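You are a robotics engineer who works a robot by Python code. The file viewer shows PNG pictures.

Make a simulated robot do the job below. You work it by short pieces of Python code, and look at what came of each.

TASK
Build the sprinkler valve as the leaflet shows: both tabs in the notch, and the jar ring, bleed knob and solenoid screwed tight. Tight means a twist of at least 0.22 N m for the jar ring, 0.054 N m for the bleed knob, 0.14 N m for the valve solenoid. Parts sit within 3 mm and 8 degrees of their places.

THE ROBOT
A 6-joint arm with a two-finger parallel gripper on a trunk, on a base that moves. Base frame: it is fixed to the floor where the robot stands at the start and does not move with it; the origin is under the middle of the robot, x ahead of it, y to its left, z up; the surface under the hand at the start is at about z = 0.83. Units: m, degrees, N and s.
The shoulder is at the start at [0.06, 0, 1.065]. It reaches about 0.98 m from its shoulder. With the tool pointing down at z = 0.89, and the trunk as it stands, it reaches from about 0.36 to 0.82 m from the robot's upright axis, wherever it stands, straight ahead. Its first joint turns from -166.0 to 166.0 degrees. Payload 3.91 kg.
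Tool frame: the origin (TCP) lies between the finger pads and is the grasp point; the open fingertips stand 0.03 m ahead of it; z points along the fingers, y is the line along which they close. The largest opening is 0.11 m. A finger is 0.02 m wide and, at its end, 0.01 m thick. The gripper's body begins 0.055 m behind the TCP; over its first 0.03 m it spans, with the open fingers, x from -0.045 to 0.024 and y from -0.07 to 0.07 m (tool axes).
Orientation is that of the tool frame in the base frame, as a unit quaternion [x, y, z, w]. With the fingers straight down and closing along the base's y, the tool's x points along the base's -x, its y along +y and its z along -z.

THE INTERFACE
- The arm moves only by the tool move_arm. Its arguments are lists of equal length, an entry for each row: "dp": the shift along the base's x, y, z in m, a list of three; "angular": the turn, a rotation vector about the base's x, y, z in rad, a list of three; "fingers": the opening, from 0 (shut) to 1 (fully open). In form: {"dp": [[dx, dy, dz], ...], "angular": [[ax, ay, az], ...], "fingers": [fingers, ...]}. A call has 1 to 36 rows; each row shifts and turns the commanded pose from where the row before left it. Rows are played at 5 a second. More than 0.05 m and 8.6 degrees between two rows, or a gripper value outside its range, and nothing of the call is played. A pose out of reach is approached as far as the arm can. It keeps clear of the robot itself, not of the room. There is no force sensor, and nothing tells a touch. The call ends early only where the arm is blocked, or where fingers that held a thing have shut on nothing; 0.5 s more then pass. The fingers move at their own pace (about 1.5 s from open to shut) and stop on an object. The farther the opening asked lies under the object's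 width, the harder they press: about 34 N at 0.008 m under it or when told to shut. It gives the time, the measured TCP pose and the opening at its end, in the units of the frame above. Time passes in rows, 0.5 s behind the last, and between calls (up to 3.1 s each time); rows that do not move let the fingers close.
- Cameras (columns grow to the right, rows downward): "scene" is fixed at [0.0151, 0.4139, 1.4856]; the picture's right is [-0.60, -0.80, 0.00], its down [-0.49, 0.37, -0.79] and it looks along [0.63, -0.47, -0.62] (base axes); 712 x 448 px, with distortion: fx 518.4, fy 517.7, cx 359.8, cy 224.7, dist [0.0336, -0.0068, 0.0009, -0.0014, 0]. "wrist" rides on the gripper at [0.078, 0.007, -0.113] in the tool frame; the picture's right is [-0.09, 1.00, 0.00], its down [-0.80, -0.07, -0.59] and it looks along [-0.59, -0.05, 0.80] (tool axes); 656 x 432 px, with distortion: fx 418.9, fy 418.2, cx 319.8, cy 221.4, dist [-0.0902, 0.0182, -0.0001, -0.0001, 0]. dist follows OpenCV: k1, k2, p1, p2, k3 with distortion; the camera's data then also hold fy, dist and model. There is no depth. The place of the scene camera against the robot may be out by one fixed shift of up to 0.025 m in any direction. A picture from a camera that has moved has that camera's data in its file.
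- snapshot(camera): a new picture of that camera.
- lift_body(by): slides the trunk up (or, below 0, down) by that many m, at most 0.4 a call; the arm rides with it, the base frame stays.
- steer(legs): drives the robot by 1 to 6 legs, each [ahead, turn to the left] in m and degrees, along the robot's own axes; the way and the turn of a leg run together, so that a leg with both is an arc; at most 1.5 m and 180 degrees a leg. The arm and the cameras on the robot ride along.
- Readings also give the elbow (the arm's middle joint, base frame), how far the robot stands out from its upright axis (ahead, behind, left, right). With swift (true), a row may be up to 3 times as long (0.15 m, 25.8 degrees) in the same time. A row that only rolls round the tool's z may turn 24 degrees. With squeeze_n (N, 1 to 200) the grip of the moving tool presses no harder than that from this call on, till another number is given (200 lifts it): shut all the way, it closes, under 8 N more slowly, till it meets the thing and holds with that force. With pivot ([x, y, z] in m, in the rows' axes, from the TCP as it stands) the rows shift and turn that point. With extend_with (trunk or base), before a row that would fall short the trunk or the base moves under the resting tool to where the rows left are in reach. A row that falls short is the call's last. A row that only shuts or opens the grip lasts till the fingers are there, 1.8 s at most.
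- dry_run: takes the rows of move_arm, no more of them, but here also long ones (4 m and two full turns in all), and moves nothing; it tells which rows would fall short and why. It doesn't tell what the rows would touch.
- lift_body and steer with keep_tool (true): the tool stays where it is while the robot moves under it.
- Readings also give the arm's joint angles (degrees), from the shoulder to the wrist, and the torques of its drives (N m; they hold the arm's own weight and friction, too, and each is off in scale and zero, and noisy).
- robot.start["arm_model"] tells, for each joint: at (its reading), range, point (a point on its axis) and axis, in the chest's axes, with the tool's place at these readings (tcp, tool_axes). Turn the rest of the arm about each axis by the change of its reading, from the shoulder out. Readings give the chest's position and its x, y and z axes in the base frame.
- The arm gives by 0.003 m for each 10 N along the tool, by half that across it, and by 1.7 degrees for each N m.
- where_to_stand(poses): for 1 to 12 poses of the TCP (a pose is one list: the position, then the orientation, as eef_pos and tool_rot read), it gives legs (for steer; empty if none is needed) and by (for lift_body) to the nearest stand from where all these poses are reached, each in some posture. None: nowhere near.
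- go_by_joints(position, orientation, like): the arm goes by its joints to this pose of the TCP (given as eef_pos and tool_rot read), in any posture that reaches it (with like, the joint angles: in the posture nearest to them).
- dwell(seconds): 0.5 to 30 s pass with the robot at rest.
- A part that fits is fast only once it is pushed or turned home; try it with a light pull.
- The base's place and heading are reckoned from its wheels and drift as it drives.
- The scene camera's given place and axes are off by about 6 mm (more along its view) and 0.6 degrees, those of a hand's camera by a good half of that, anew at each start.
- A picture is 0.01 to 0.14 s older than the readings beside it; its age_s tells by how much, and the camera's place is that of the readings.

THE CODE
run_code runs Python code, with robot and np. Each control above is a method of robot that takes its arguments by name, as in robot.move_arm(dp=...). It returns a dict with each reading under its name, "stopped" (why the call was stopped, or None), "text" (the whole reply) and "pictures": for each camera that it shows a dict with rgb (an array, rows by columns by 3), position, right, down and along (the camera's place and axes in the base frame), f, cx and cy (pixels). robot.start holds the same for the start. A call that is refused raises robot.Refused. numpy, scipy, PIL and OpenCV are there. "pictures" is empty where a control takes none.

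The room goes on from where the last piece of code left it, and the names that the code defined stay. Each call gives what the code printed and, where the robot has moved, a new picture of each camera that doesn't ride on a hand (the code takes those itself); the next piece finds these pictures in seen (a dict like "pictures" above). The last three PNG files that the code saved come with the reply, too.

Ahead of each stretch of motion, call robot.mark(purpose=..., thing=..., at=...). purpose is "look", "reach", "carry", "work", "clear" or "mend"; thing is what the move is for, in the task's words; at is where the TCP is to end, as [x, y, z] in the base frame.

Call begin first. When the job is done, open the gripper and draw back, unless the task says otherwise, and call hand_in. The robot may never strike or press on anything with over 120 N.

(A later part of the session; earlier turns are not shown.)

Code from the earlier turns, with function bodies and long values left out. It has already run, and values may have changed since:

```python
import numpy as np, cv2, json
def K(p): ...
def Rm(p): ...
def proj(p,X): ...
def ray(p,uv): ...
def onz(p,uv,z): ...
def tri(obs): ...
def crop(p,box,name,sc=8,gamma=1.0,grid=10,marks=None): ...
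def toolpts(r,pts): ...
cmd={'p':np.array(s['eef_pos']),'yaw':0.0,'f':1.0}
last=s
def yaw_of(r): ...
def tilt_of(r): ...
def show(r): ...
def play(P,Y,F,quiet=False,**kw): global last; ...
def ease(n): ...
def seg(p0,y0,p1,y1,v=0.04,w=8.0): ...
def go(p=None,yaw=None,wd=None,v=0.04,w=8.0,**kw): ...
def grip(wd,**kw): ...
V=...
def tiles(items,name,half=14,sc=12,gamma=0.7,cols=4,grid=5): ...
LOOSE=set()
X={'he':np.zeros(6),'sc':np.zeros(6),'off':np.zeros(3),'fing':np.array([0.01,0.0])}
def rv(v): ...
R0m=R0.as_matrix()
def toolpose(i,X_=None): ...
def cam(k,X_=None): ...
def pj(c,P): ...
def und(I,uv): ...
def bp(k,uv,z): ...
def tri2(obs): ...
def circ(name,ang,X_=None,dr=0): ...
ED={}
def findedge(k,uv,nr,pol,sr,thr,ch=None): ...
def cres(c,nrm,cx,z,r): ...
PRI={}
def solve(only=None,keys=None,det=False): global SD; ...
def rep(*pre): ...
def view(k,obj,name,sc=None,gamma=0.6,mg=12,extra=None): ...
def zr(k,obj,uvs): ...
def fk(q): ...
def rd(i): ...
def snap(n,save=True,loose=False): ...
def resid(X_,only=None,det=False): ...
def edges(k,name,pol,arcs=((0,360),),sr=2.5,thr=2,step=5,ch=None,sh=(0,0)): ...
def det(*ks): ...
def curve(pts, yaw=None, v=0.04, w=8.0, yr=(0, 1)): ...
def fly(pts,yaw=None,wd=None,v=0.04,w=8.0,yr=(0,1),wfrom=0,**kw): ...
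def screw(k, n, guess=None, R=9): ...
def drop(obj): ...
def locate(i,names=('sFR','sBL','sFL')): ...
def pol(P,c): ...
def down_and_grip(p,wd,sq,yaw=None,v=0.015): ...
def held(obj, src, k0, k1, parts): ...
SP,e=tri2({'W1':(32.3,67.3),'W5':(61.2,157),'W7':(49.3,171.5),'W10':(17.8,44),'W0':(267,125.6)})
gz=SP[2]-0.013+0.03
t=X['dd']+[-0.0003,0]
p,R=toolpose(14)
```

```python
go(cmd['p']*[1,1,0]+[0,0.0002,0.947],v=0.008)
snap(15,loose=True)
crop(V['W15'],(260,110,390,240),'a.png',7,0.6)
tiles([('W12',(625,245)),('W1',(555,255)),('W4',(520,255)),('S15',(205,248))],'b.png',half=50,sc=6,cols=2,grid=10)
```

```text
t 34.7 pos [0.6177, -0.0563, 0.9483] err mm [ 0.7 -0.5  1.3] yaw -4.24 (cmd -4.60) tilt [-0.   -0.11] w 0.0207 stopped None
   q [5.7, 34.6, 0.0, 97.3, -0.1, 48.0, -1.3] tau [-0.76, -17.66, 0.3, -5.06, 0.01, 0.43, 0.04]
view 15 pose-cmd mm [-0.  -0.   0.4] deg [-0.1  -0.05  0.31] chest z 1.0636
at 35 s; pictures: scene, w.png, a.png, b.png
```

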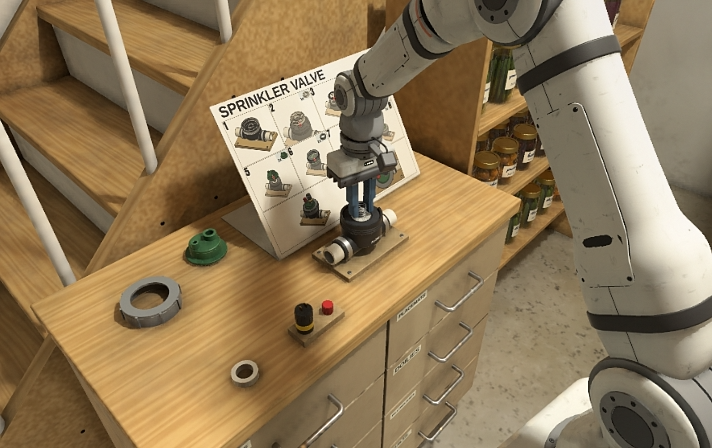

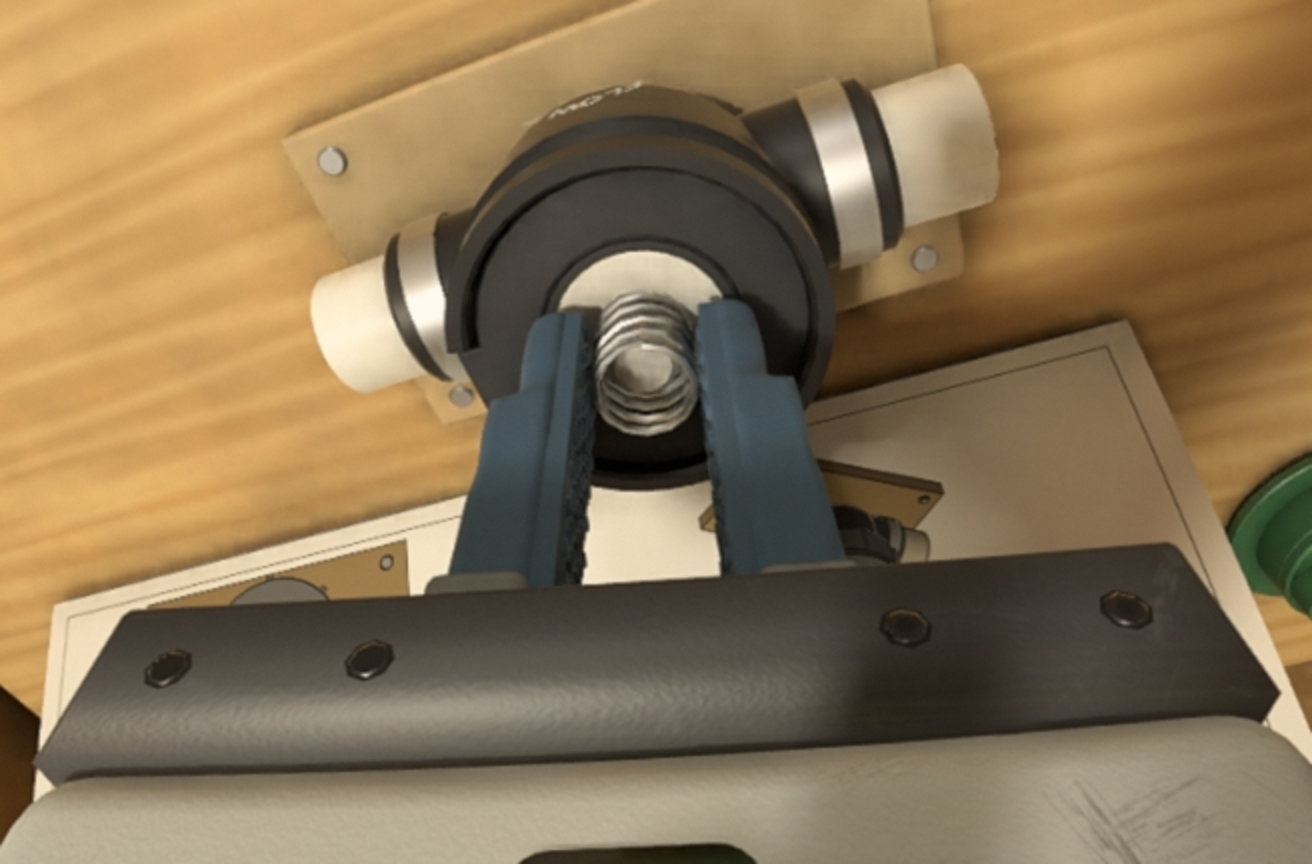

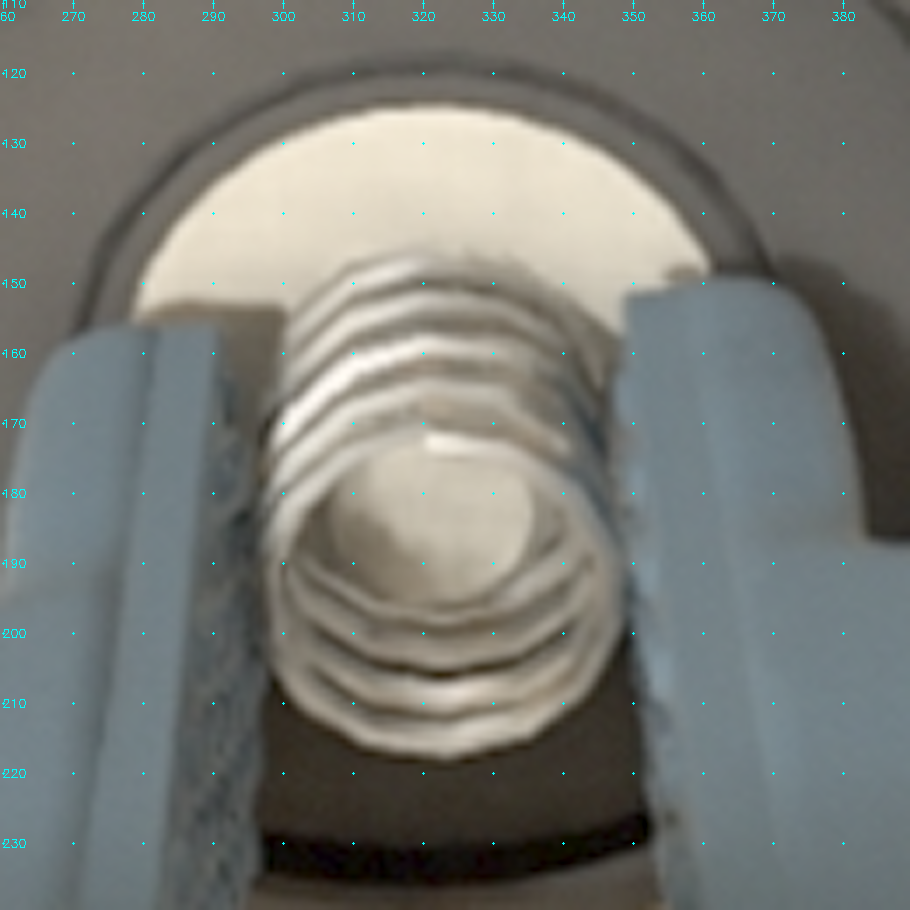

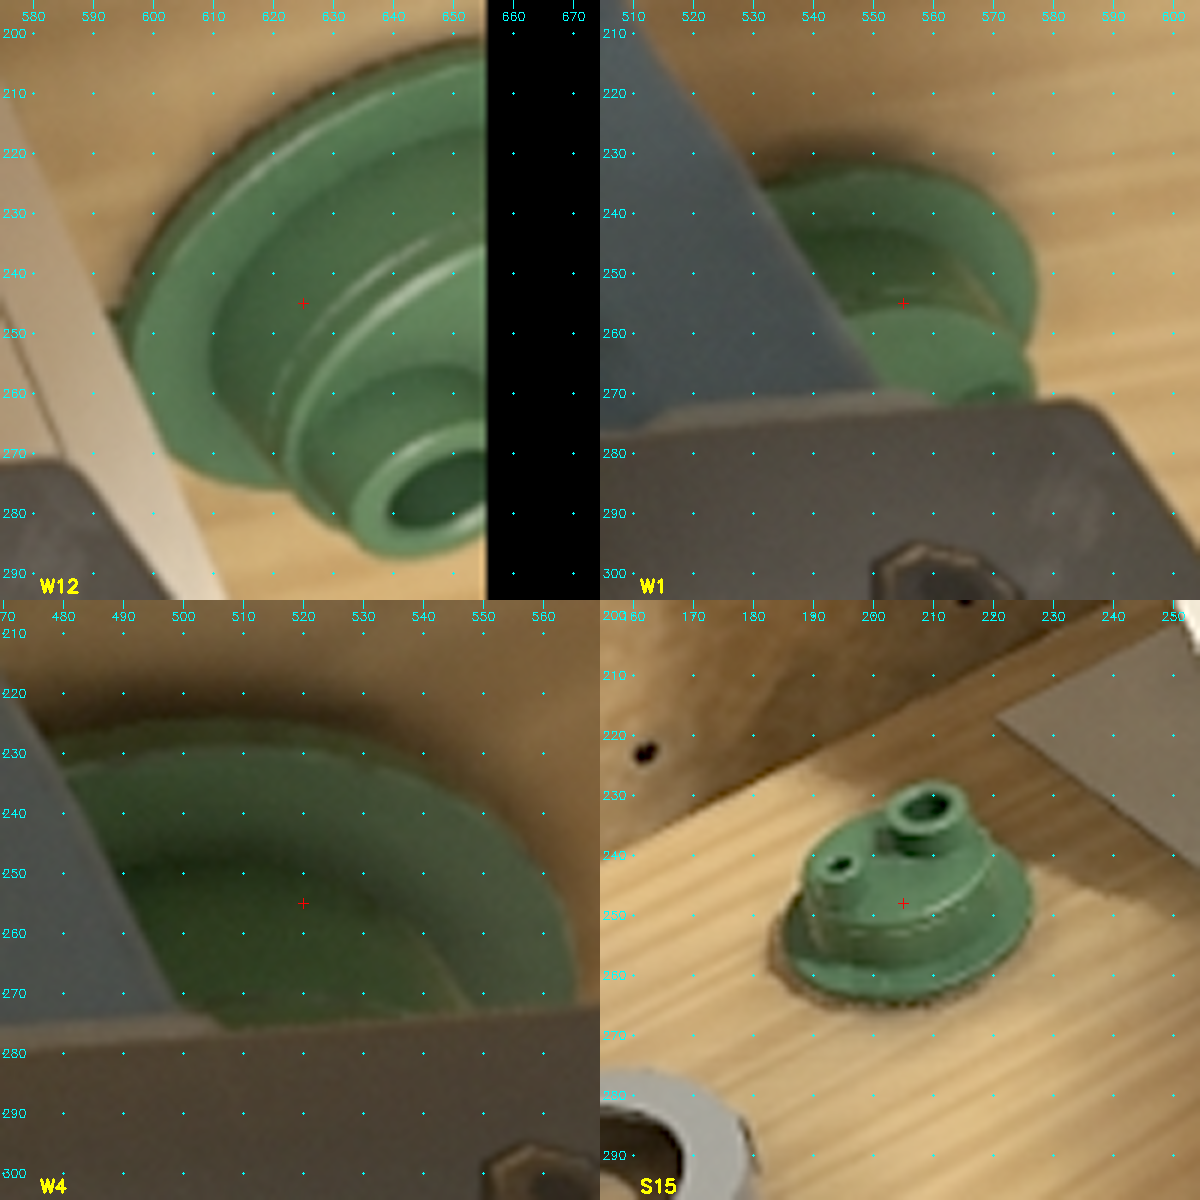

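```python
BB,e=tri2({'W12':(649.5,276),'S15':(208.9,232.1)});print(BB,e)
BS=bp('S15',(194.3,241.7),BB[2]);print(BS,pol(BB,BS))
X['g']=bp('S15',(205.5,250),0.835)[:2];X['g.f']=np.array([0.833,0.0345])
GR=(-1,1,0)
for it in range(3):
    sr=5 if it==0 else 2
    edges('W12','g.f',-1,arcs=((-45,-10),),ch=GR,sr=sr);edges('S15','g.f',-1,arcs=((40,260),),ch=GR,sr=2);edges('W1','g.f',-1,arcs=((80,130),),ch=GR,sr=sr)
    solve(only=['g'])
rep('g');print(pol(BB,X['g']),pol(BS,X['g']))
print('back edge',bp('S0',[(110,264),(150,243),(195,220)],0.829))
BL=bp('S0',(278.5,259.5),.829);BR=bp('S0',(420,173),.829);e=(BL-BR)/np.linalg.norm(BL-BR);o,R,I=cam('S0');d=(und(I,(209.5,106))@R.T)[0];TL=o+d*((BL-o)@e)/(d@e);print(BL,BR,TL)
print('jar ring',bp('S15',(149.3,295.5),0.855))
d=np.r_[X['g'],0.868]-cmd['p']
print(robot.dry_run(dp=[[0,0,.08],(d-[0,0,.08]).tolist()],angular=[[0,0,0],[0,0,np.radians(35)]],fingers=[.6,.6])['text'])
```

```text
[0.787  0.1737 0.8703] [-0.  -0.  -0.  -0.1]
[0.7764 0.2067 0.8703] [[ 34.7 -72.3]]
g [12002803.5  -3288959.46] +- [2.3465e+09 6.4307e+08]
g.f [-10168140.51    605204.3 ] +- [1.9882e+09 1.1832e+08]
[[12444548.9      164.7]] [[12444567.8      164.7]]
back edge [[0.8599 0.3435 0.829 ]
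 [0.8754 0.264  0.829 ]
 [0.8926 0.165  0.829 ]]
[0.6833 0.088  0.829 ] [ 0.748  -0.3284  0.829 ] [0.8287 0.1106 1.0929]
jar ring [0.708  0.3169 0.855 ]
Traceback (most recent call last):
  File "code33", line 15, in <module>
    print(robot.dry_run(dp=[[0,0,.08],(d-[0,0,.08]).tolist()],angular=[[0,0,0],[0,0,np.radians(35)]],fingers=[.6,.6])['text'])
          ~~~~~~~~~~~~~^^^^^^^^^^^^^^^^^^^^^^^^^^^^^^^^^^^^^^^^^^^^^^^^^^^^^^^^^^^^^^^^^^^^^^^^^^^^^^^^^^^^^^^^^^^^^^
Refused: 12002.186532270274 is not a number from -1.5 to 1.5
at 35 s; pictures: none, as the robot has not moved
```

```python
drop('g');X['g']=np.array([0.7827,0.187]);X['g.f']=np.array([0.833,0.0345])
from scipy.spatial import cKDTree
LF=cKDTree(np.array([BL+a*(BR-BL)+b*(TL-BL) for a in np.linspace(0,1,90) for b in np.linspace(0,1,65)]))
def boxpts(x,y,z): return np.array([[a,b,c] for a in np.linspace(*x,6) for b in np.linspace(*y,9) for c in np.linspace(*z,6)])
HAND=np.vstack([boxpts((-.045,.024),(-.075,.075),(-.11,-.055)),boxpts((-.012,.012),(-.06,.06),(-.055,.03)),boxpts((.06,.105),(-.015,.03),(-.15,-.10)),boxpts((-.04,.04),(-.04,.04),(-.25,-.11)),boxpts((-.04,.04),(-.04,.04),(.025,.045))])
def clear(P,Y): return min(LF.query(p+HAND@(rv([0,0,np.radians(y)])@R0m).T)[0].min() for p,y in zip(P,Y))
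pts=[[0.617,-0.056,1.02],[0.63,0.20,1.0],[0.7827,0.195,0.97],[0.7827,0.187,0.92]]
P,Y=curve(pts,30,0.04);print(len(P),clear(P,Y),clear([[0.7827,0.187,0.868]],[30]));print(P[:6])
assert clear(P,Y)>0.015
robot.mark(purpose="clear",thing="spring",at=[0.617,-0.056,0.947])
grip(0.04)
robot.mark(purpose="reach",thing="green bonnet",at=[0.7827,0.187,0.87])
play(P,Y,[0.075/.11]*len(P))
snap(16)
crop(V['S16'],(330,185,400,245),'b.png',12,0.6)
```

```text
15 0.005509379405063707 0.030872529019503003
[[ 0.617  -0.0556  0.9532]
 [ 0.6172 -0.0515  0.9711]
 [ 0.6182 -0.0322  0.9945]
 [ 0.6199  0.0021  1.0077]
 [ 0.6218  0.0388  1.0112]
 [ 0.6237  0.0757  1.0097]]
Traceback (most recent call last):
  File "code34", line 10, in <module>
    assert clear(P,Y)>0.015
           ^^^^^^^^^^^^^^^^
AssertionError
at 35 s; pictures: none, as the robot has not moved
```

```python
for yw in(0,10,20,30):
  for pts in([[0.617,-0.056,1.02],[0.62,0.22,0.98],[0.7827,0.205,0.93],[0.7827,0.19,0.915]],[[0.617,-0.056,1.02],[0.62,0.21,0.975],[0.778,0.192,0.915]]):
    P,Y=curve(pts,yw,0.04);print(yw,len(P),np.round([clear([p],[y])*1e3 for p,y in zip(P,Y)]),clear([[0.7827,0.187,0.868]],[yw]))
print(P)
```

```text
0 15 [73. 81. 89. 89. 84. 82. 79. 72. 73. 74. 45. 28. 20. 14. 11.] 0.012316831762966426
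0 14 [73. 81. 89. 88. 83. 80. 74. 58. 48. 40. 16. 13. 13. 13.] 0.012316831762966426
10 15 [73. 82. 90. 90. 85. 83. 77. 70. 73. 69. 46. 34. 24. 15. 10.] 0.009861557278401205
10 14 [73. 82. 90. 90. 85. 81. 72. 56. 49. 35. 22. 19. 14. 13.] 0.009861557278401205
20 15 [73. 82. 90. 91. 87. 83. 75. 69. 75. 67. 50. 36. 21. 12.  7.] 0.01917210657703894
20 14 [73. 82. 90. 91. 86. 82. 70. 55. 53. 33. 26. 17. 12. 10.] 0.01917210657703894
30 15 [73. 82. 91. 92. 89. 83. 72. 68. 78. 68. 55. 36. 21. 12. 11.] 0.030872529019503003
30 14 [73. 82. 91. 92. 88. 81. 67. 54. 50. 36. 28. 15. 11. 11.] 0.030872529019503003
[[ 0.617  -0.0556  0.9532]
 [ 0.617  -0.0511  0.9712]
 [ 0.6173 -0.0298  0.993 ]
 [ 0.6177  0.0061  1.0022]
 [ 0.6181  0.0434  1.0018]
 [ 0.6186  0.0803  0.9969]
 [ 0.6232  0.1164  0.9891]
 [ 0.637   0.1491  0.9782]
 [ 0.6612  0.1737  0.9646]
 [ 0.6922  0.1879  0.9499]
 [ 0.726   0.1936  0.9354]
 [ 0.7549  0.1939  0.9239]
 [ 0.7722  0.1926  0.9172]
 [ 0.778   0.192   0.915 ]]
at 35 s; pictures: none, as the robot has not moved
```

```python
pts=[[0.617,-0.056,1.02],[0.62,0.21,0.99],[0.7827,0.20,0.945],[0.7827,0.189,0.912]]
P,Y=curve(pts,-75,0.04,8.5,yr=(0.03,0.85));print(len(P),np.round([clear([p],[y])*1e3 for p,y in zip(P,Y)]),clear([[0.7827,0.187,0.868]],[-75]))
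assert clear(P,Y)>0.02
robot.mark(purpose="clear",thing="spring",at=[0.617,-0.056,0.947])
grip(0.04)
robot.mark(purpose="reach",thing="green bonnet",at=[0.7827,0.187,0.87])
play(P,Y,[0.075/.11]*len(P))
snap(16)
crop(V['S16'],(330,185,400,245),'b.png',12,0.6)
```

```text
15 [73. 80. 86. 84. 79. 71. 70. 77. 85. 82. 68. 58. 46. 38. 36.] 0.030712585803694632
t 35.5 pos [0.6155, -0.0552, 0.9466] err mm [-1.5  0.6 -0.4] yaw -4.24 (cmd -4.60) tilt [-0.   -0.11] w 0.0396 stopped None
   q [5.7, 34.6, 0.0, 97.6, -0.1, 47.7, -1.2] tau [-0.78, -18.78, 0.6, -6.9, -0.02, 0.09, 0.05]
t 39.0 pos [0.7811, 0.1893, 0.9123] err mm [-1.6  0.3  0.3] yaw -75.05 (cmd -75.00) tilt [ 0.09 -0.07] w 0.0747 stopped None
   q [-14.7, 66.2, 0.0, 41.1, 0.0, 72.7, 89.6] tau [-1.09, -26.46, 0.25, -7.7, 0.0, -0.06, 0.1]
view 16 pose-cmd mm [-1.4  0.3 -0.6] deg [-0.03 -0.05  0.02] chest z 1.0636
at 39 s; pictures: scene, w.png, b.png
```

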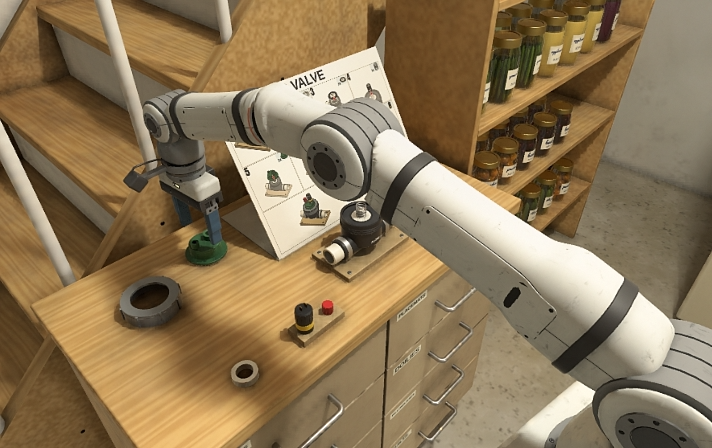

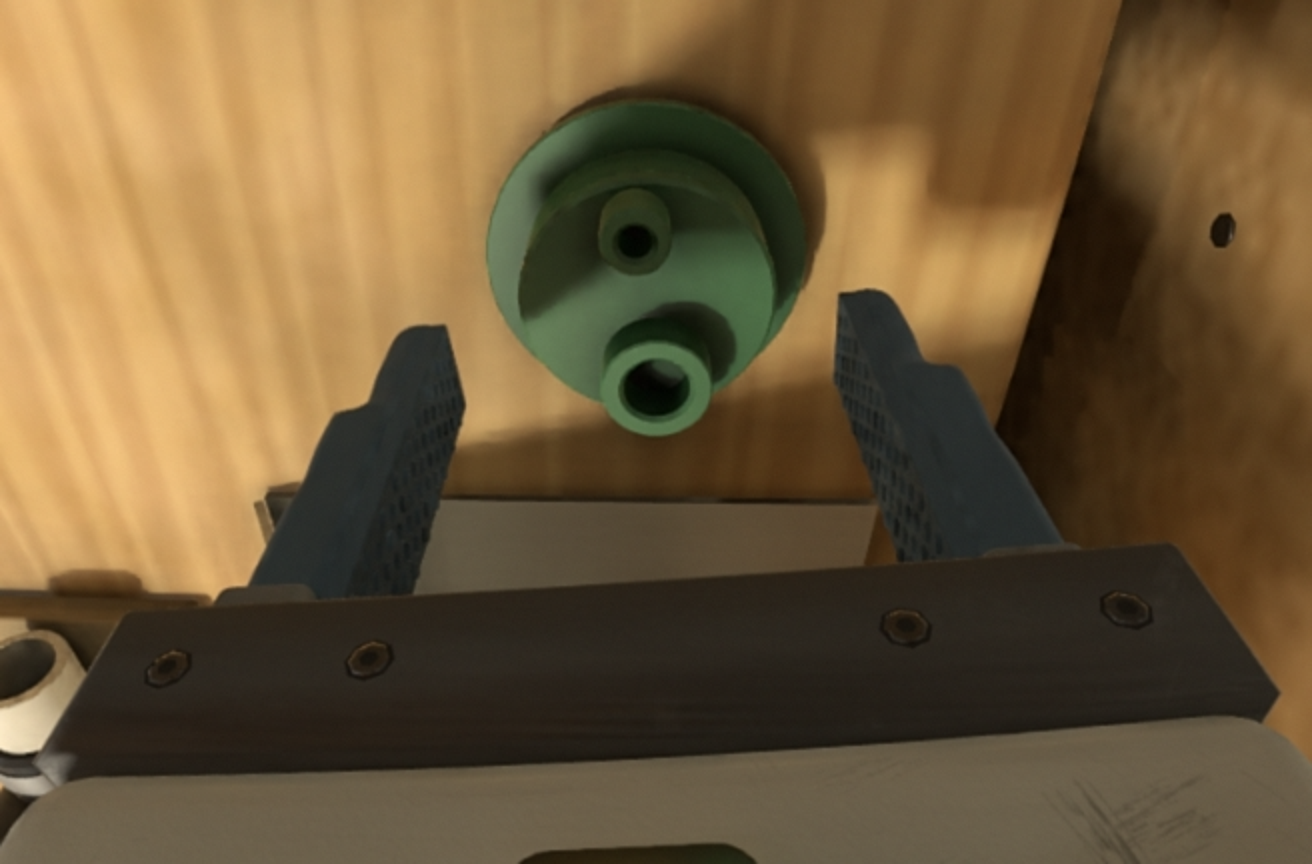

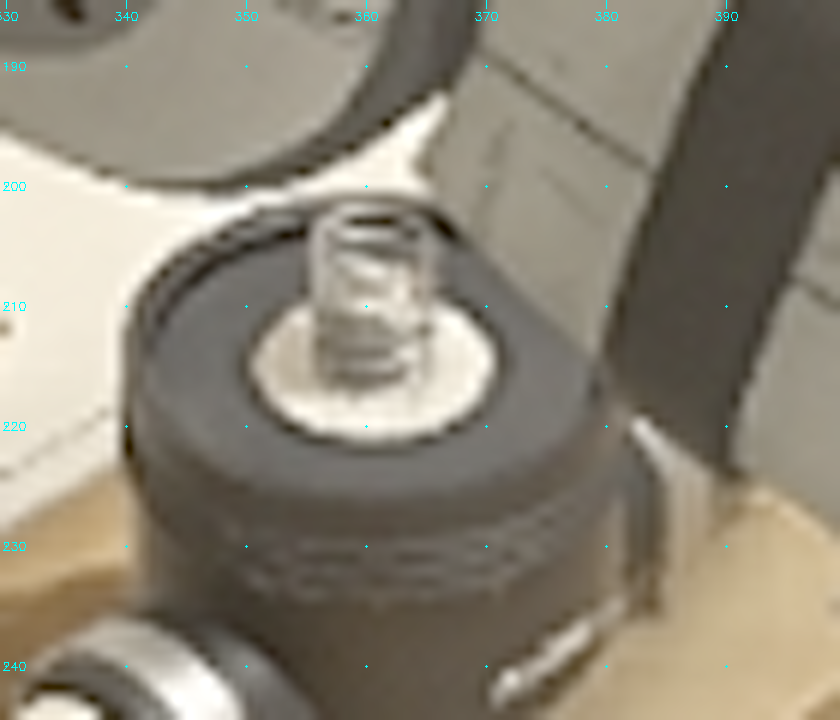

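```python
BB,e=tri2({'W12':(649.5,276),'S15':(208.9,232.1),'W16':(327.5,193.8)});print(BB,e)
BS,e=tri2({'S15':(194.3,241.7),'W16':(316.7,120.5)});print(BS,e)
X['gb']=BB[:2].copy();X['gb.o']=np.array([BB[2],.0113]);X['gb.i']=np.array([BB[2],.0075])
X['gs']=BS[:2].copy();X['gs.i']=np.array([BS[2],.0036])
X['g']=np.array([0.7825,0.188]);X['g.f']=np.array([0.8335,.0345]);X['g.d']=np.array([0.858,.0262])
PRI['g.f']=(np.array([.8335,.0345]),np.array([.003,.001]));PRI['g.d']=(np.array([.858,.026]),np.array([.005,.003]))
for it in range(3):
    sr=4 if it==0 else 2
    edges('W16','g.f',-1,arcs=((165,215),(-15,50)),ch=GR,sr=sr,step=3);edges('S15','g.f',-1,arcs=((30,70),(210,260)),ch=GR,sr=2);edges('W12','g.f',-1,arcs=((-45,-15),),ch=GR,sr=sr)
    edges('W16','g.d',-1,arcs=((222,258),(-48,-25)),ch=GR,sr=sr,step=3);edges('S15','g.d',-1,arcs=((-15,55),),ch=GR,sr=2)
    edges('W16','gb.o',-1,arcs=((-150,0),),ch=GR,sr=2);edges('W16','gb.i',1,sr=2);edges('S15','gb.i',1,sr=1.2);edges('W12','gb.i',1,sr=1.5)
    edges('W16','gs.i',1,sr=2.5,thr=1);edges('S15','gs.i',1,sr=1.2,step=15)
    solve(only=['g','gb','gs'])
solve()
rep('g','gb','gs','e16');det('W16','S15');print(pol(X['gb'],X['g']),pol(X['gs'],X['g']),pol(X['gb'],X['gs']),toolpose(16)[0])
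aa=np.arange(0,360,10.)
view('W16','g','a.png',mg=20,extra=np.vstack([circ(n,aa) for n in('gb.o','gb.i','gs.i')]));view('S15','g','b.png',extra=np.vstack([circ(n,aa) for n in('gb.o','gb.i','gs.i')]+[circ('g.f',np.array([-84,-60.]),dr=.0045)-[0,0,.002]]))
```

```text
[0.7868 0.174  0.87  ] [ 0.2 -0.5 -0.1  0.1  0.2  0.3]
[0.7761 0.2072 0.8703] [-0.2  0.2 -0.   0.1]
code8:99: RuntimeWarning: invalid value encountered in sqrt
  sd=np.sqrt(np.diag(np.linalg.pinv(o.jac.T@o.jac)))
g [783.95 179.19] +- [0.4  0.42]
g.f [836.98  32.34] +- [0.69 0.13]
e16 [-0.67 -0.06 -0.46 -0.03  0.16  0.28] +- [0.37 0.36 0.4  1.06 1.05 1.06]
gb [787.62 173.33] +- [0.39 0.39]
gb.o [870.04  11.3 ] +- [0.]
gb.i [869.36   7.47] +- [0.59 0.05]
gs [777.01 206.63] +- [0.4 0.4]
gs.i [869.79   3.55] +- [0.66 0.04]
g.d [851.6   37.23] +- [1.27 1.08]
('g.f', 'W16') [14.    0.25  0.4 ]
('g.f', 'S15') [13.    0.06  1.2 ]
('g.d', 'S15') [14.    0.07  0.47]
('gb.i', 'W16') [60.   -0.    0.36]
('gb.i', 'S15') [72.   -0.19  0.13]
('gs.i', 'W16') [69.    0.01  0.72]
('gs.i', 'S15') [23.   -0.18  0.12]
[[  6.9 -57.9]] [[ 28.3 104.2]] [[ 35.  -72.3]] [0.782  0.1889 0.9115]
at 39 s; pictures: a.png, b.png
```

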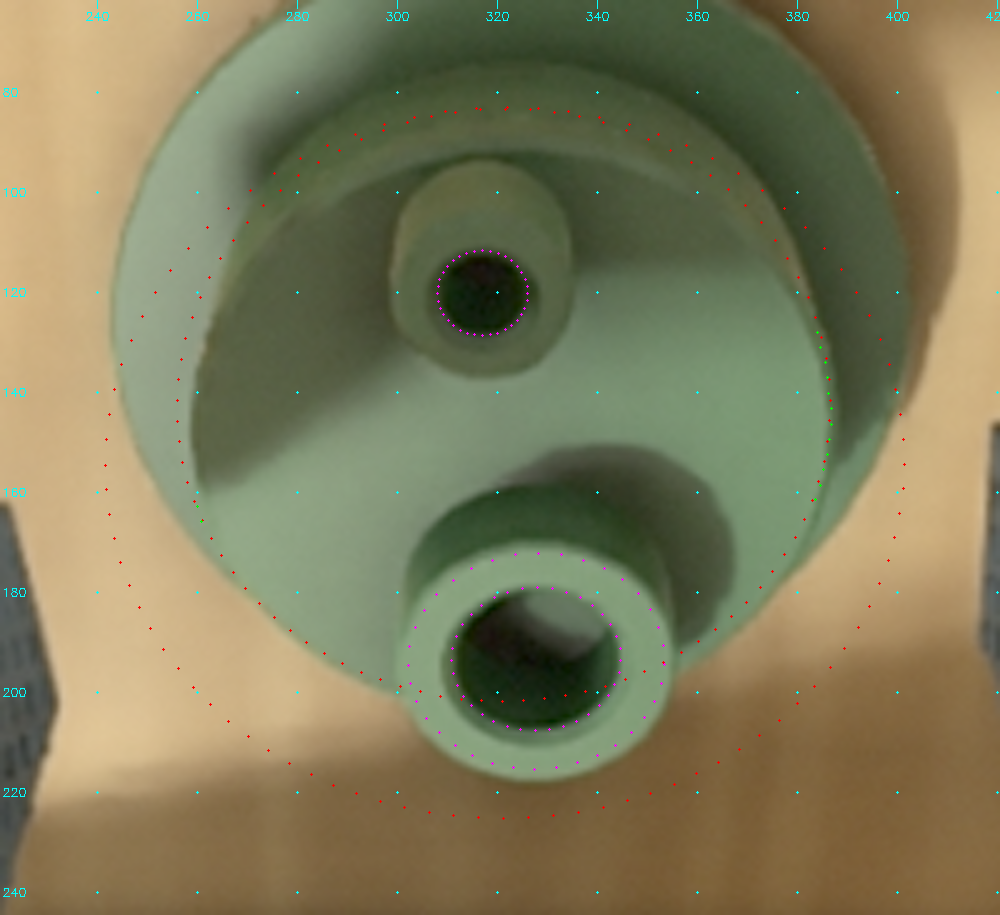

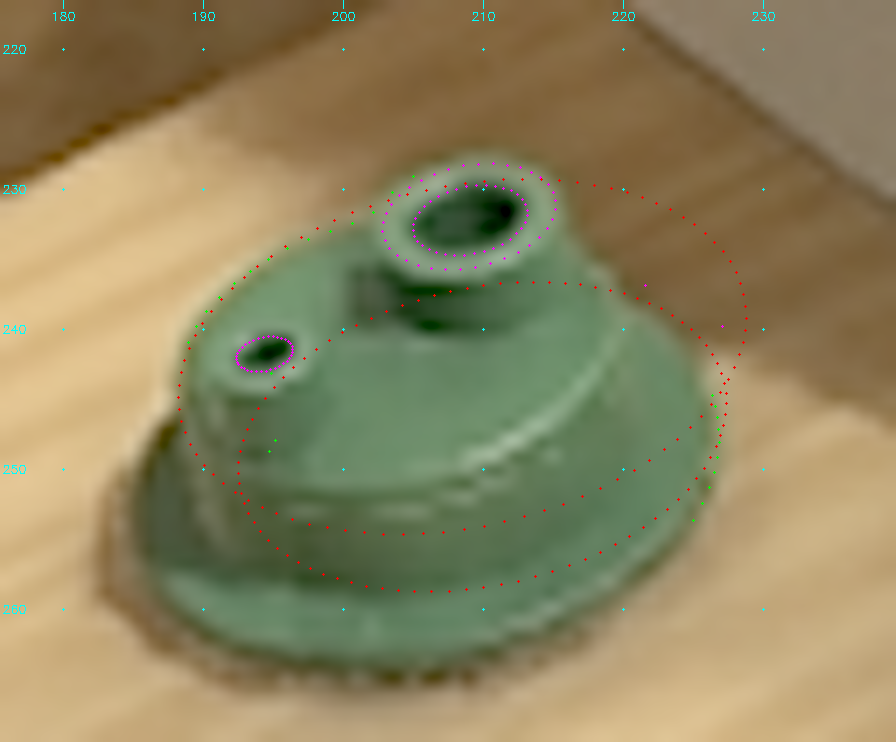

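```python
drop('g');PRI.pop('g.f');PRI.pop('g.d')
def man(k,n,uv): uv=np.array(uv,float);ED[(k,n)]=(uv,und(cam(k)[2],uv))
X['g']=np.array([0.7825,0.189]);X['g.f']=np.array([0.837,.039]);X['g.d']=np.array([0.858,.0275]);X['g.b']=np.array([0.838,.0275])
man('W16','g.f',[(242.7,125),(246,103),(252,157),(261,78),(402.7,120),(399,143),(390,84),(389,164)])
man('S15','g.f',[(184.8,253),(226.8,247),(223,240.5),(187,247)])
man('W16','g.d',[(258.7,147),(268,176),(285,193),(299,200),(386.5,145),(380,174),(360,196),(325,91.5)])
man('S15','g.d',[(188.5,242),(194,235.3),(201,232.2),(203,251.7),(220,240)])
man('W16','g.b',[(322,74),(295,80),(355,83),(370,96)])
PRI['g.b']=(np.array([.838,.0275]),np.array([.01,.0005]))
solve(only=['g']);rep('g')
X['gb.o'][1]=.0122
for it in range(2):
    edges('W16','g.f',-1,arcs=((165,215),(-15,50)),ch=GR,sr=2,step=3,thr=1);edges('S15','g.f',-1,arcs=((30,70),(210,260)),ch=GR,sr=1.5,thr=1);edges('W12','g.f',-1,arcs=((-45,-15),),ch=GR,sr=2,thr=1)
    edges('W16','g.d',-1,arcs=((222,258),(-48,-25)),ch=GR,sr=2,step=3,thr=1);edges('S15','g.d',-1,arcs=((-15,55),),ch=GR,sr=1.5,thr=1)
    edges('W16','gb.o',-1,arcs=((-150,0),),ch=GR,sr=2,thr=1)
    solve(only=['g','gb'])
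print(solve())
rep('g','gb','gs','e16');det('W16','S15');print(pol(X['gb'],X['g']),pol(X['gs'],X['g']),pol(X['gb'],X['gs']),toolpose(16)[0])
view('W16','g','a.png',mg=20);
tiles([('W12',(605,250)),('W14',(610,250)),('W10',(620,265)),('W3',(440,265)),('W4',(420,275)),('S15',(218,245))],'b.png',half=25,sc=9,cols=3,grid=10,gamma=0.5)
view('W12','g','c.png',extra=circ('g.f',np.array([-84,-72,-60.]),dr=0)-[0,0,.006])
```

```text
g [783.28 187.33] +- [0.06 0.17]
g.f [835.55  38.72] +- [0.44 0.1 ]
g.d [858.41  28.05] +- [0.34 0.09]
g.b [835.88  28.17] +- [0.97 0.21]
275.51079373399455
g [783.17 187.4 ] +- [0.39 0.38]
g.f [836.7   38.72] +- [0.67 0.12]
e16 [-0.67 -0.08 -0.41 -0.14  0.06  0.35] +- [0.37 0.36 0.39 1.05 1.03 1.06]
gb [787.64 173.33] +- [0.39 0.38]
gb.o [870.57  12.21] +- [0.68 0.18]
gb.i [869.44   7.46] +- [0.59 0.05]
gs [777.01 206.55] +- [0.4  0.39]
gs.i [869.7    3.56] +- [0.66 0.04]
g.d [857.48  28.72] +- [0.8  0.32]
g.b [836.56  28.24] +- [1.1  0.22]
('gb.i', 'W16') [60.    0.01  0.38]
('gb.i', 'S15') [72.   -0.17  0.09]
('gs.i', 'W16') [69.    0.01  0.72]
('gs.i', 'S15') [23.   -0.18  0.12]
('g.f', 'W16') [39.    0.02  0.23]
('g.f', 'S15') [17.    0.2   0.33]
('g.d', 'W16') [20.   -0.03  0.27]
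('g.d', 'S15') [14.   -0.08  0.08]
('g.b', 'W16') [ 4.   -0.01  0.24]
('gb.o', 'W16') [30.    0.01  0.09]
[[ 14.8 -72.4]] [[ 20.1 107.8]] [[ 34.9 -72.3]] [0.782  0.1889 0.9116]
at 39 s; pictures: a.png, b.png, c.png
```

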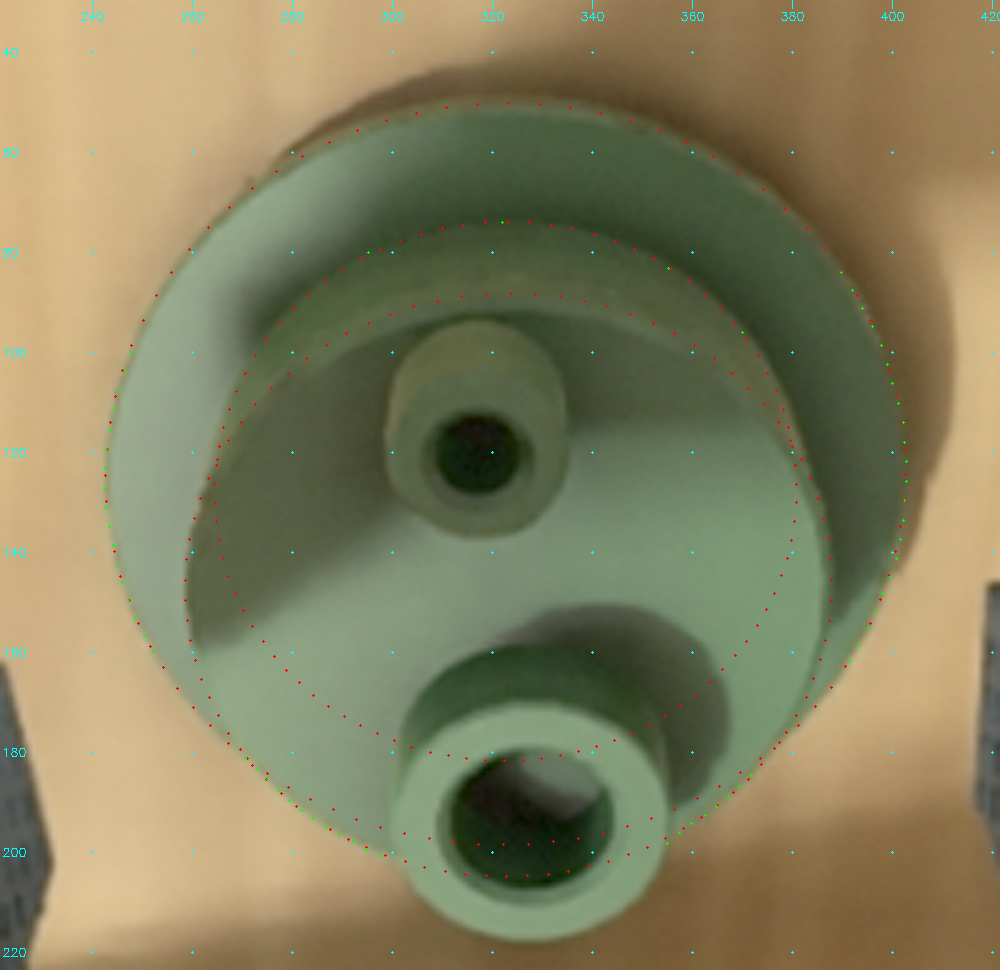

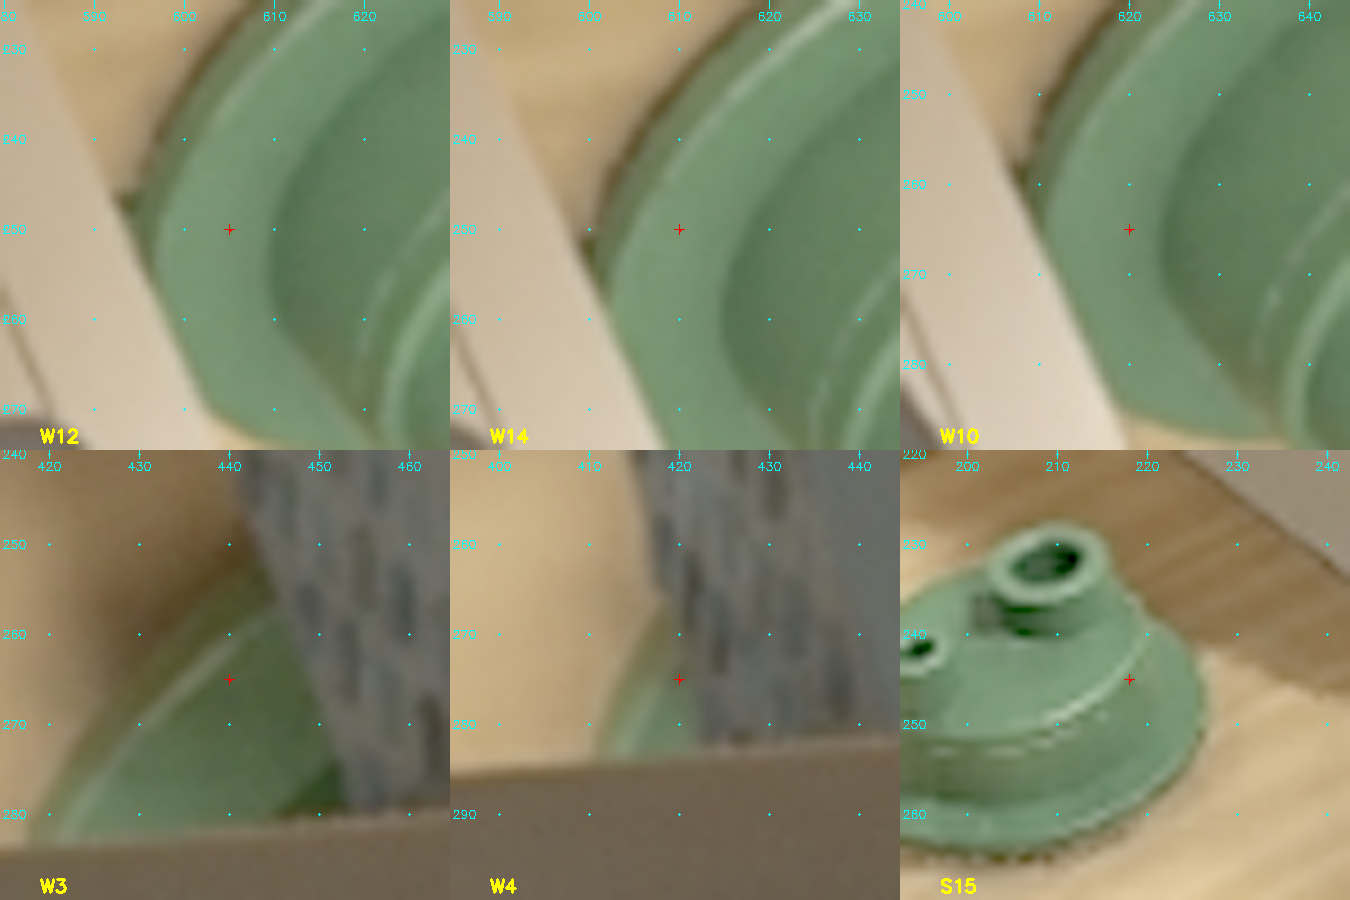

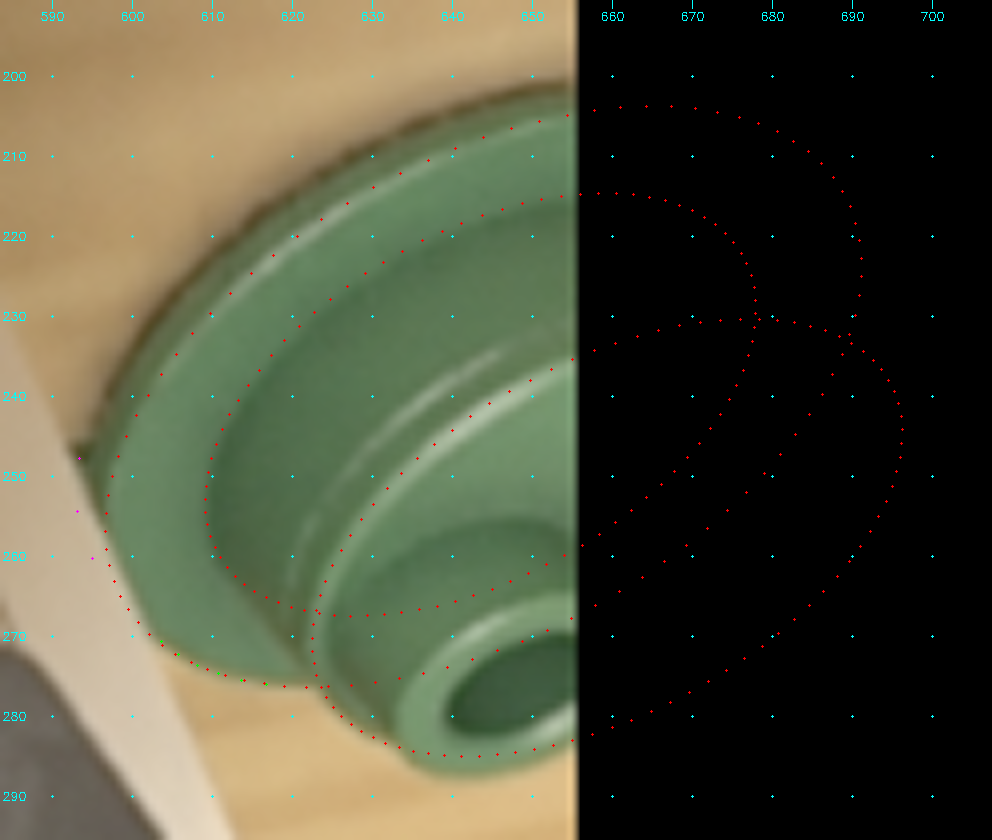

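```python
down_and_grip([0.7838,0.1874,0.871],0.072,25,yaw=-72.3)
snap(17)
view('W17','g','a.png',mg=25,extra=np.vstack([circ(n,aa) for n in('gb.o','gb.i','gs.i')]))
```

```text
t 41.4 pos [0.7821, 0.1878, 0.8711] err mm [-1.7  0.4  0.1] yaw -72.34 (cmd -72.30) tilt [-0.07 -0.09] w 0.0568 stopped None
   q [-14.6, 69.1, 0.0, 41.5, 0.0, 69.5, 86.8] tau [-0.51, -26.71, 0.33, -8.24, 0.01, 0.02, 0.04]
view 17 pose-cmd mm [-1.   0.6 -0.5] deg [-0.06  0.08  0.03] chest z 1.0635
at 41 s; pictures: scene, w.png, a.png
```

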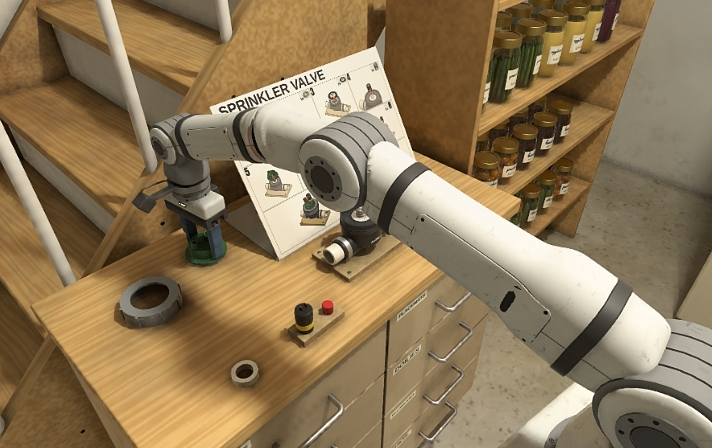

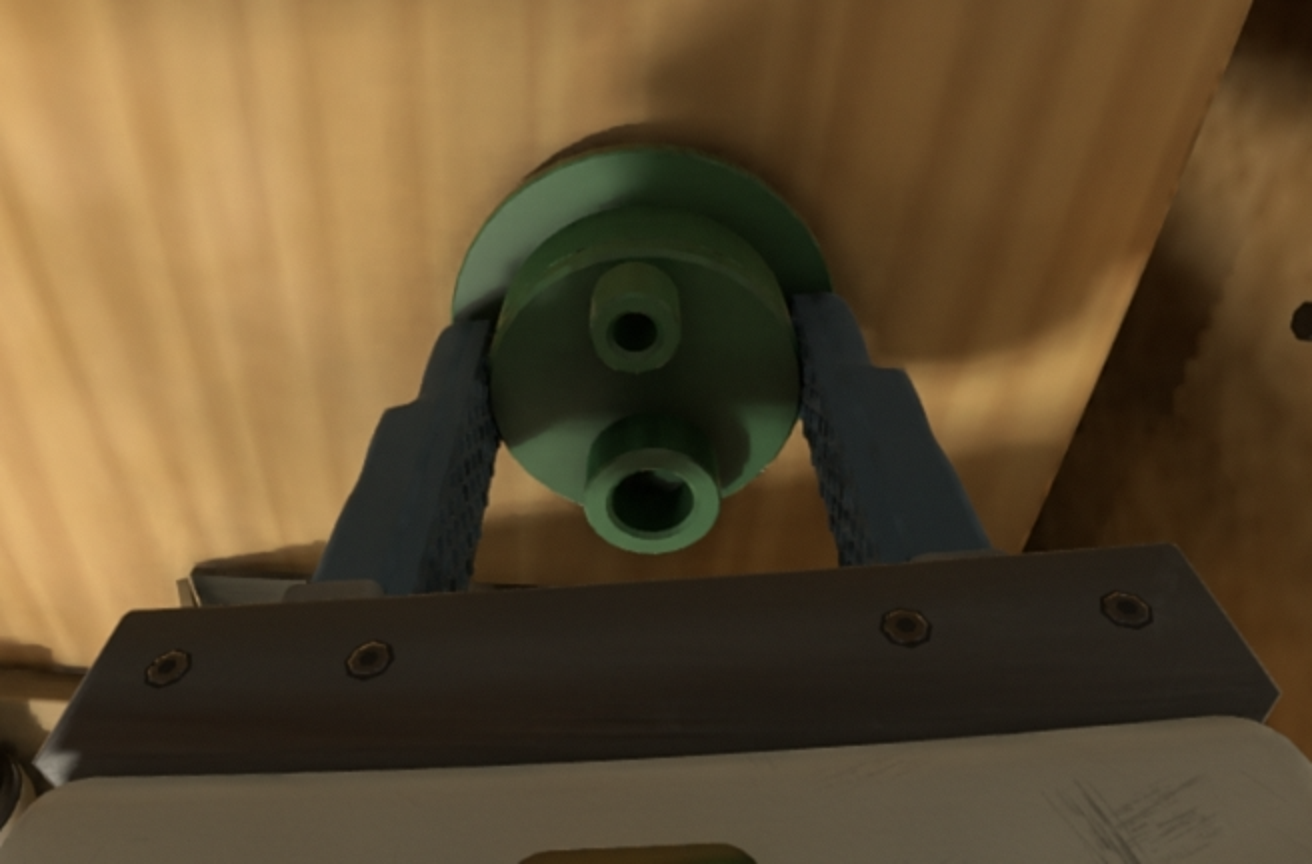

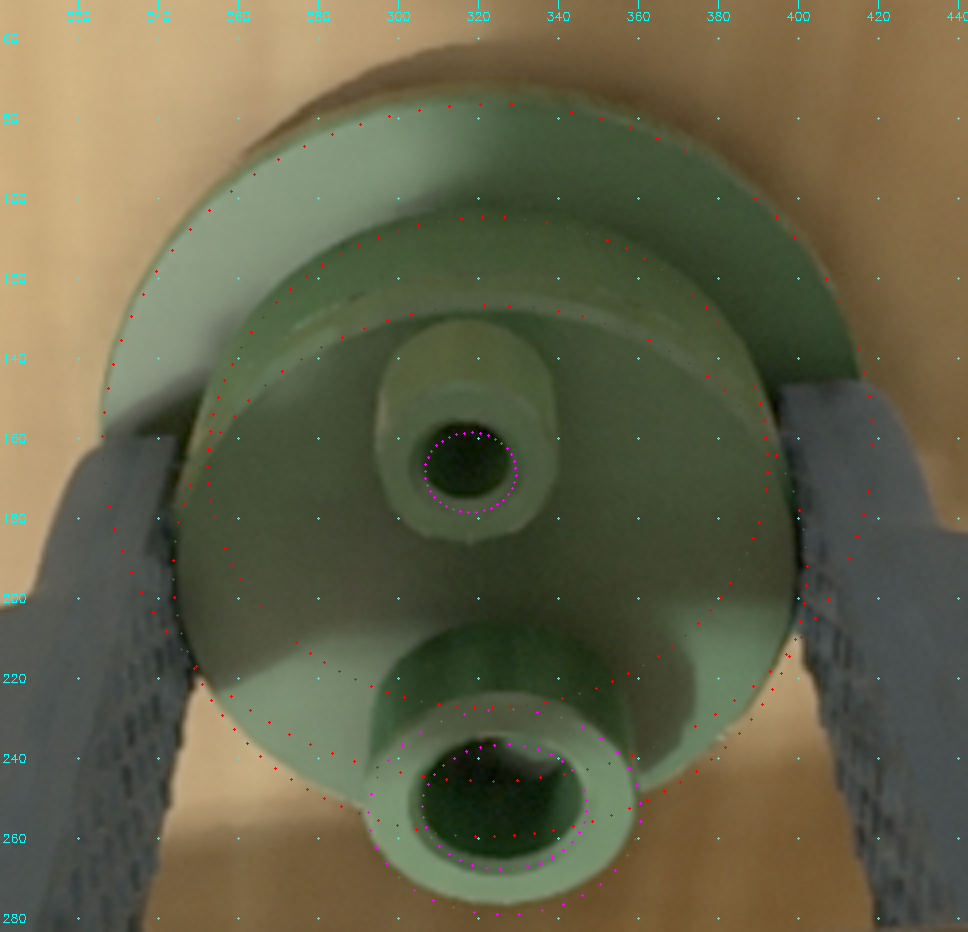

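```python
for it in range(2):
    sh=(-1,-3) if it==0 else (0,0)
    edges('W17','gb.o',-1,arcs=((-150,0),),ch=GR,sr=2,thr=1,sh=sh);edges('W17','gb.i',1,sr=2,thr=1,sh=sh);edges('W17','gs.i',1,sr=2,thr=1,sh=sh)
    edges('W17','g.f',-1,arcs=((160,185),(25,55)),ch=GR,sr=2,step=3,thr=1,sh=sh)
    solve(keys=['e17'])
p,R=toolpose(17);inh=R.T@(np.r_[X['g'],0.829]-p);print('in hand',inh,p);det('W17')
tg=np.r_[X['b'],0]-rv([0,0,np.radians(-80.1)])@R0m@inh
pts=[[0.78,0.195,0.94],[0.62,0.20,1.0],[tg[0],tg[1],1.02],[tg[0],tg[1],0.985],[tg[0],tg[1],0.965]]
P,Y=curve(pts,-80.1,0.035);print(len(P),clear(P,Y),P[-6:])
assert clear(P,Y)>0.02
robot.mark(purpose="carry",thing="green bonnet",at=[tg[0],tg[1],0.95])
play(P,Y,[0]*len(P))
snap(18)
```

```text
in hand [ 0.0001 -0.0001  0.0421] [0.7833 0.1874 0.8711]
('gb.o', 'W17') [30.   -0.13  0.13]
('gb.i', 'W17') [65.    0.06  0.49]
('gs.i', 'W17') [68.   -0.23  0.4 ]
('g.f', 'W17') [18.    0.02  0.32]
17 0.028990449528004857 [[ 0.618   0.023   1.013 ]
 [ 0.6176 -0.0116  1.0136]
 [ 0.6172 -0.046   1.0104]
 [ 0.6171 -0.0569  0.9881]
 [ 0.6171 -0.0569  0.9708]
 [ 0.6171 -0.0569  0.965 ]]
t 45.2 pos [0.6165, -0.0584, 0.9663] err mm [-0.6 -1.5  1.3] yaw -80.18 (cmd -80.10) tilt [-0.01  0.16] w 0.0568 stopped None
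   q [6.1, 33.2, 0.0, 96.5, 0.2, 50.4, 73.8] tau [-0.64, -18.79, 0.23, -6.65, 0.07, -0.05, -0.03]
view 18 pose-cmd mm [-0.3 -1.9  0.6] deg [ 0.16  0.04 -0.01] chest z 1.0636
at 45 s; pictures: scene, w.png
```

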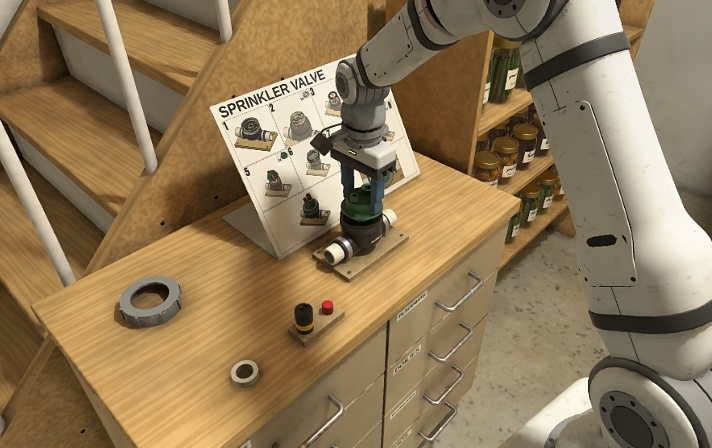

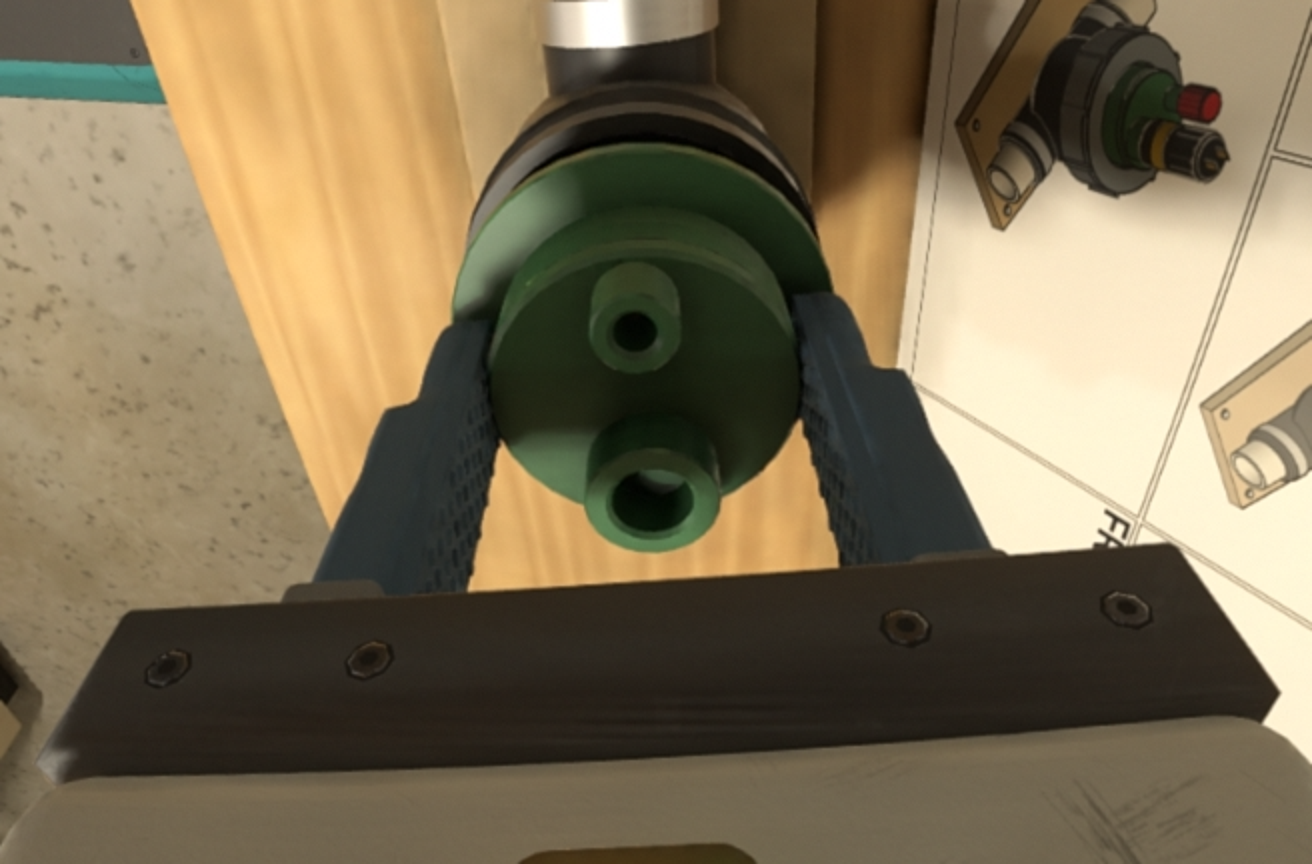

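```python
LOOSE.add(18)
print(pj(cam('W18'),X['lfA']),X['b'])
tiles([('W18',pj(cam('W18'),X['lfA'])[0])],'b.png')
view('W18','b','a.png',gamma=0.5,mg=15)
p,R=toolpose(18);held('h','g',17,18,'fdb')
crop(V['S18'],(330,175,400,245),'c.png',13,0.5,marks=[pj(cam('S18'),circ('h.f',aa)),pj(cam('S18'),circ('b.ro',aa))])
```

```text
[[478.421   59.1034]] [ 0.617  -0.0568]
at 45 s; pictures: b.png, a.png, c.png
```

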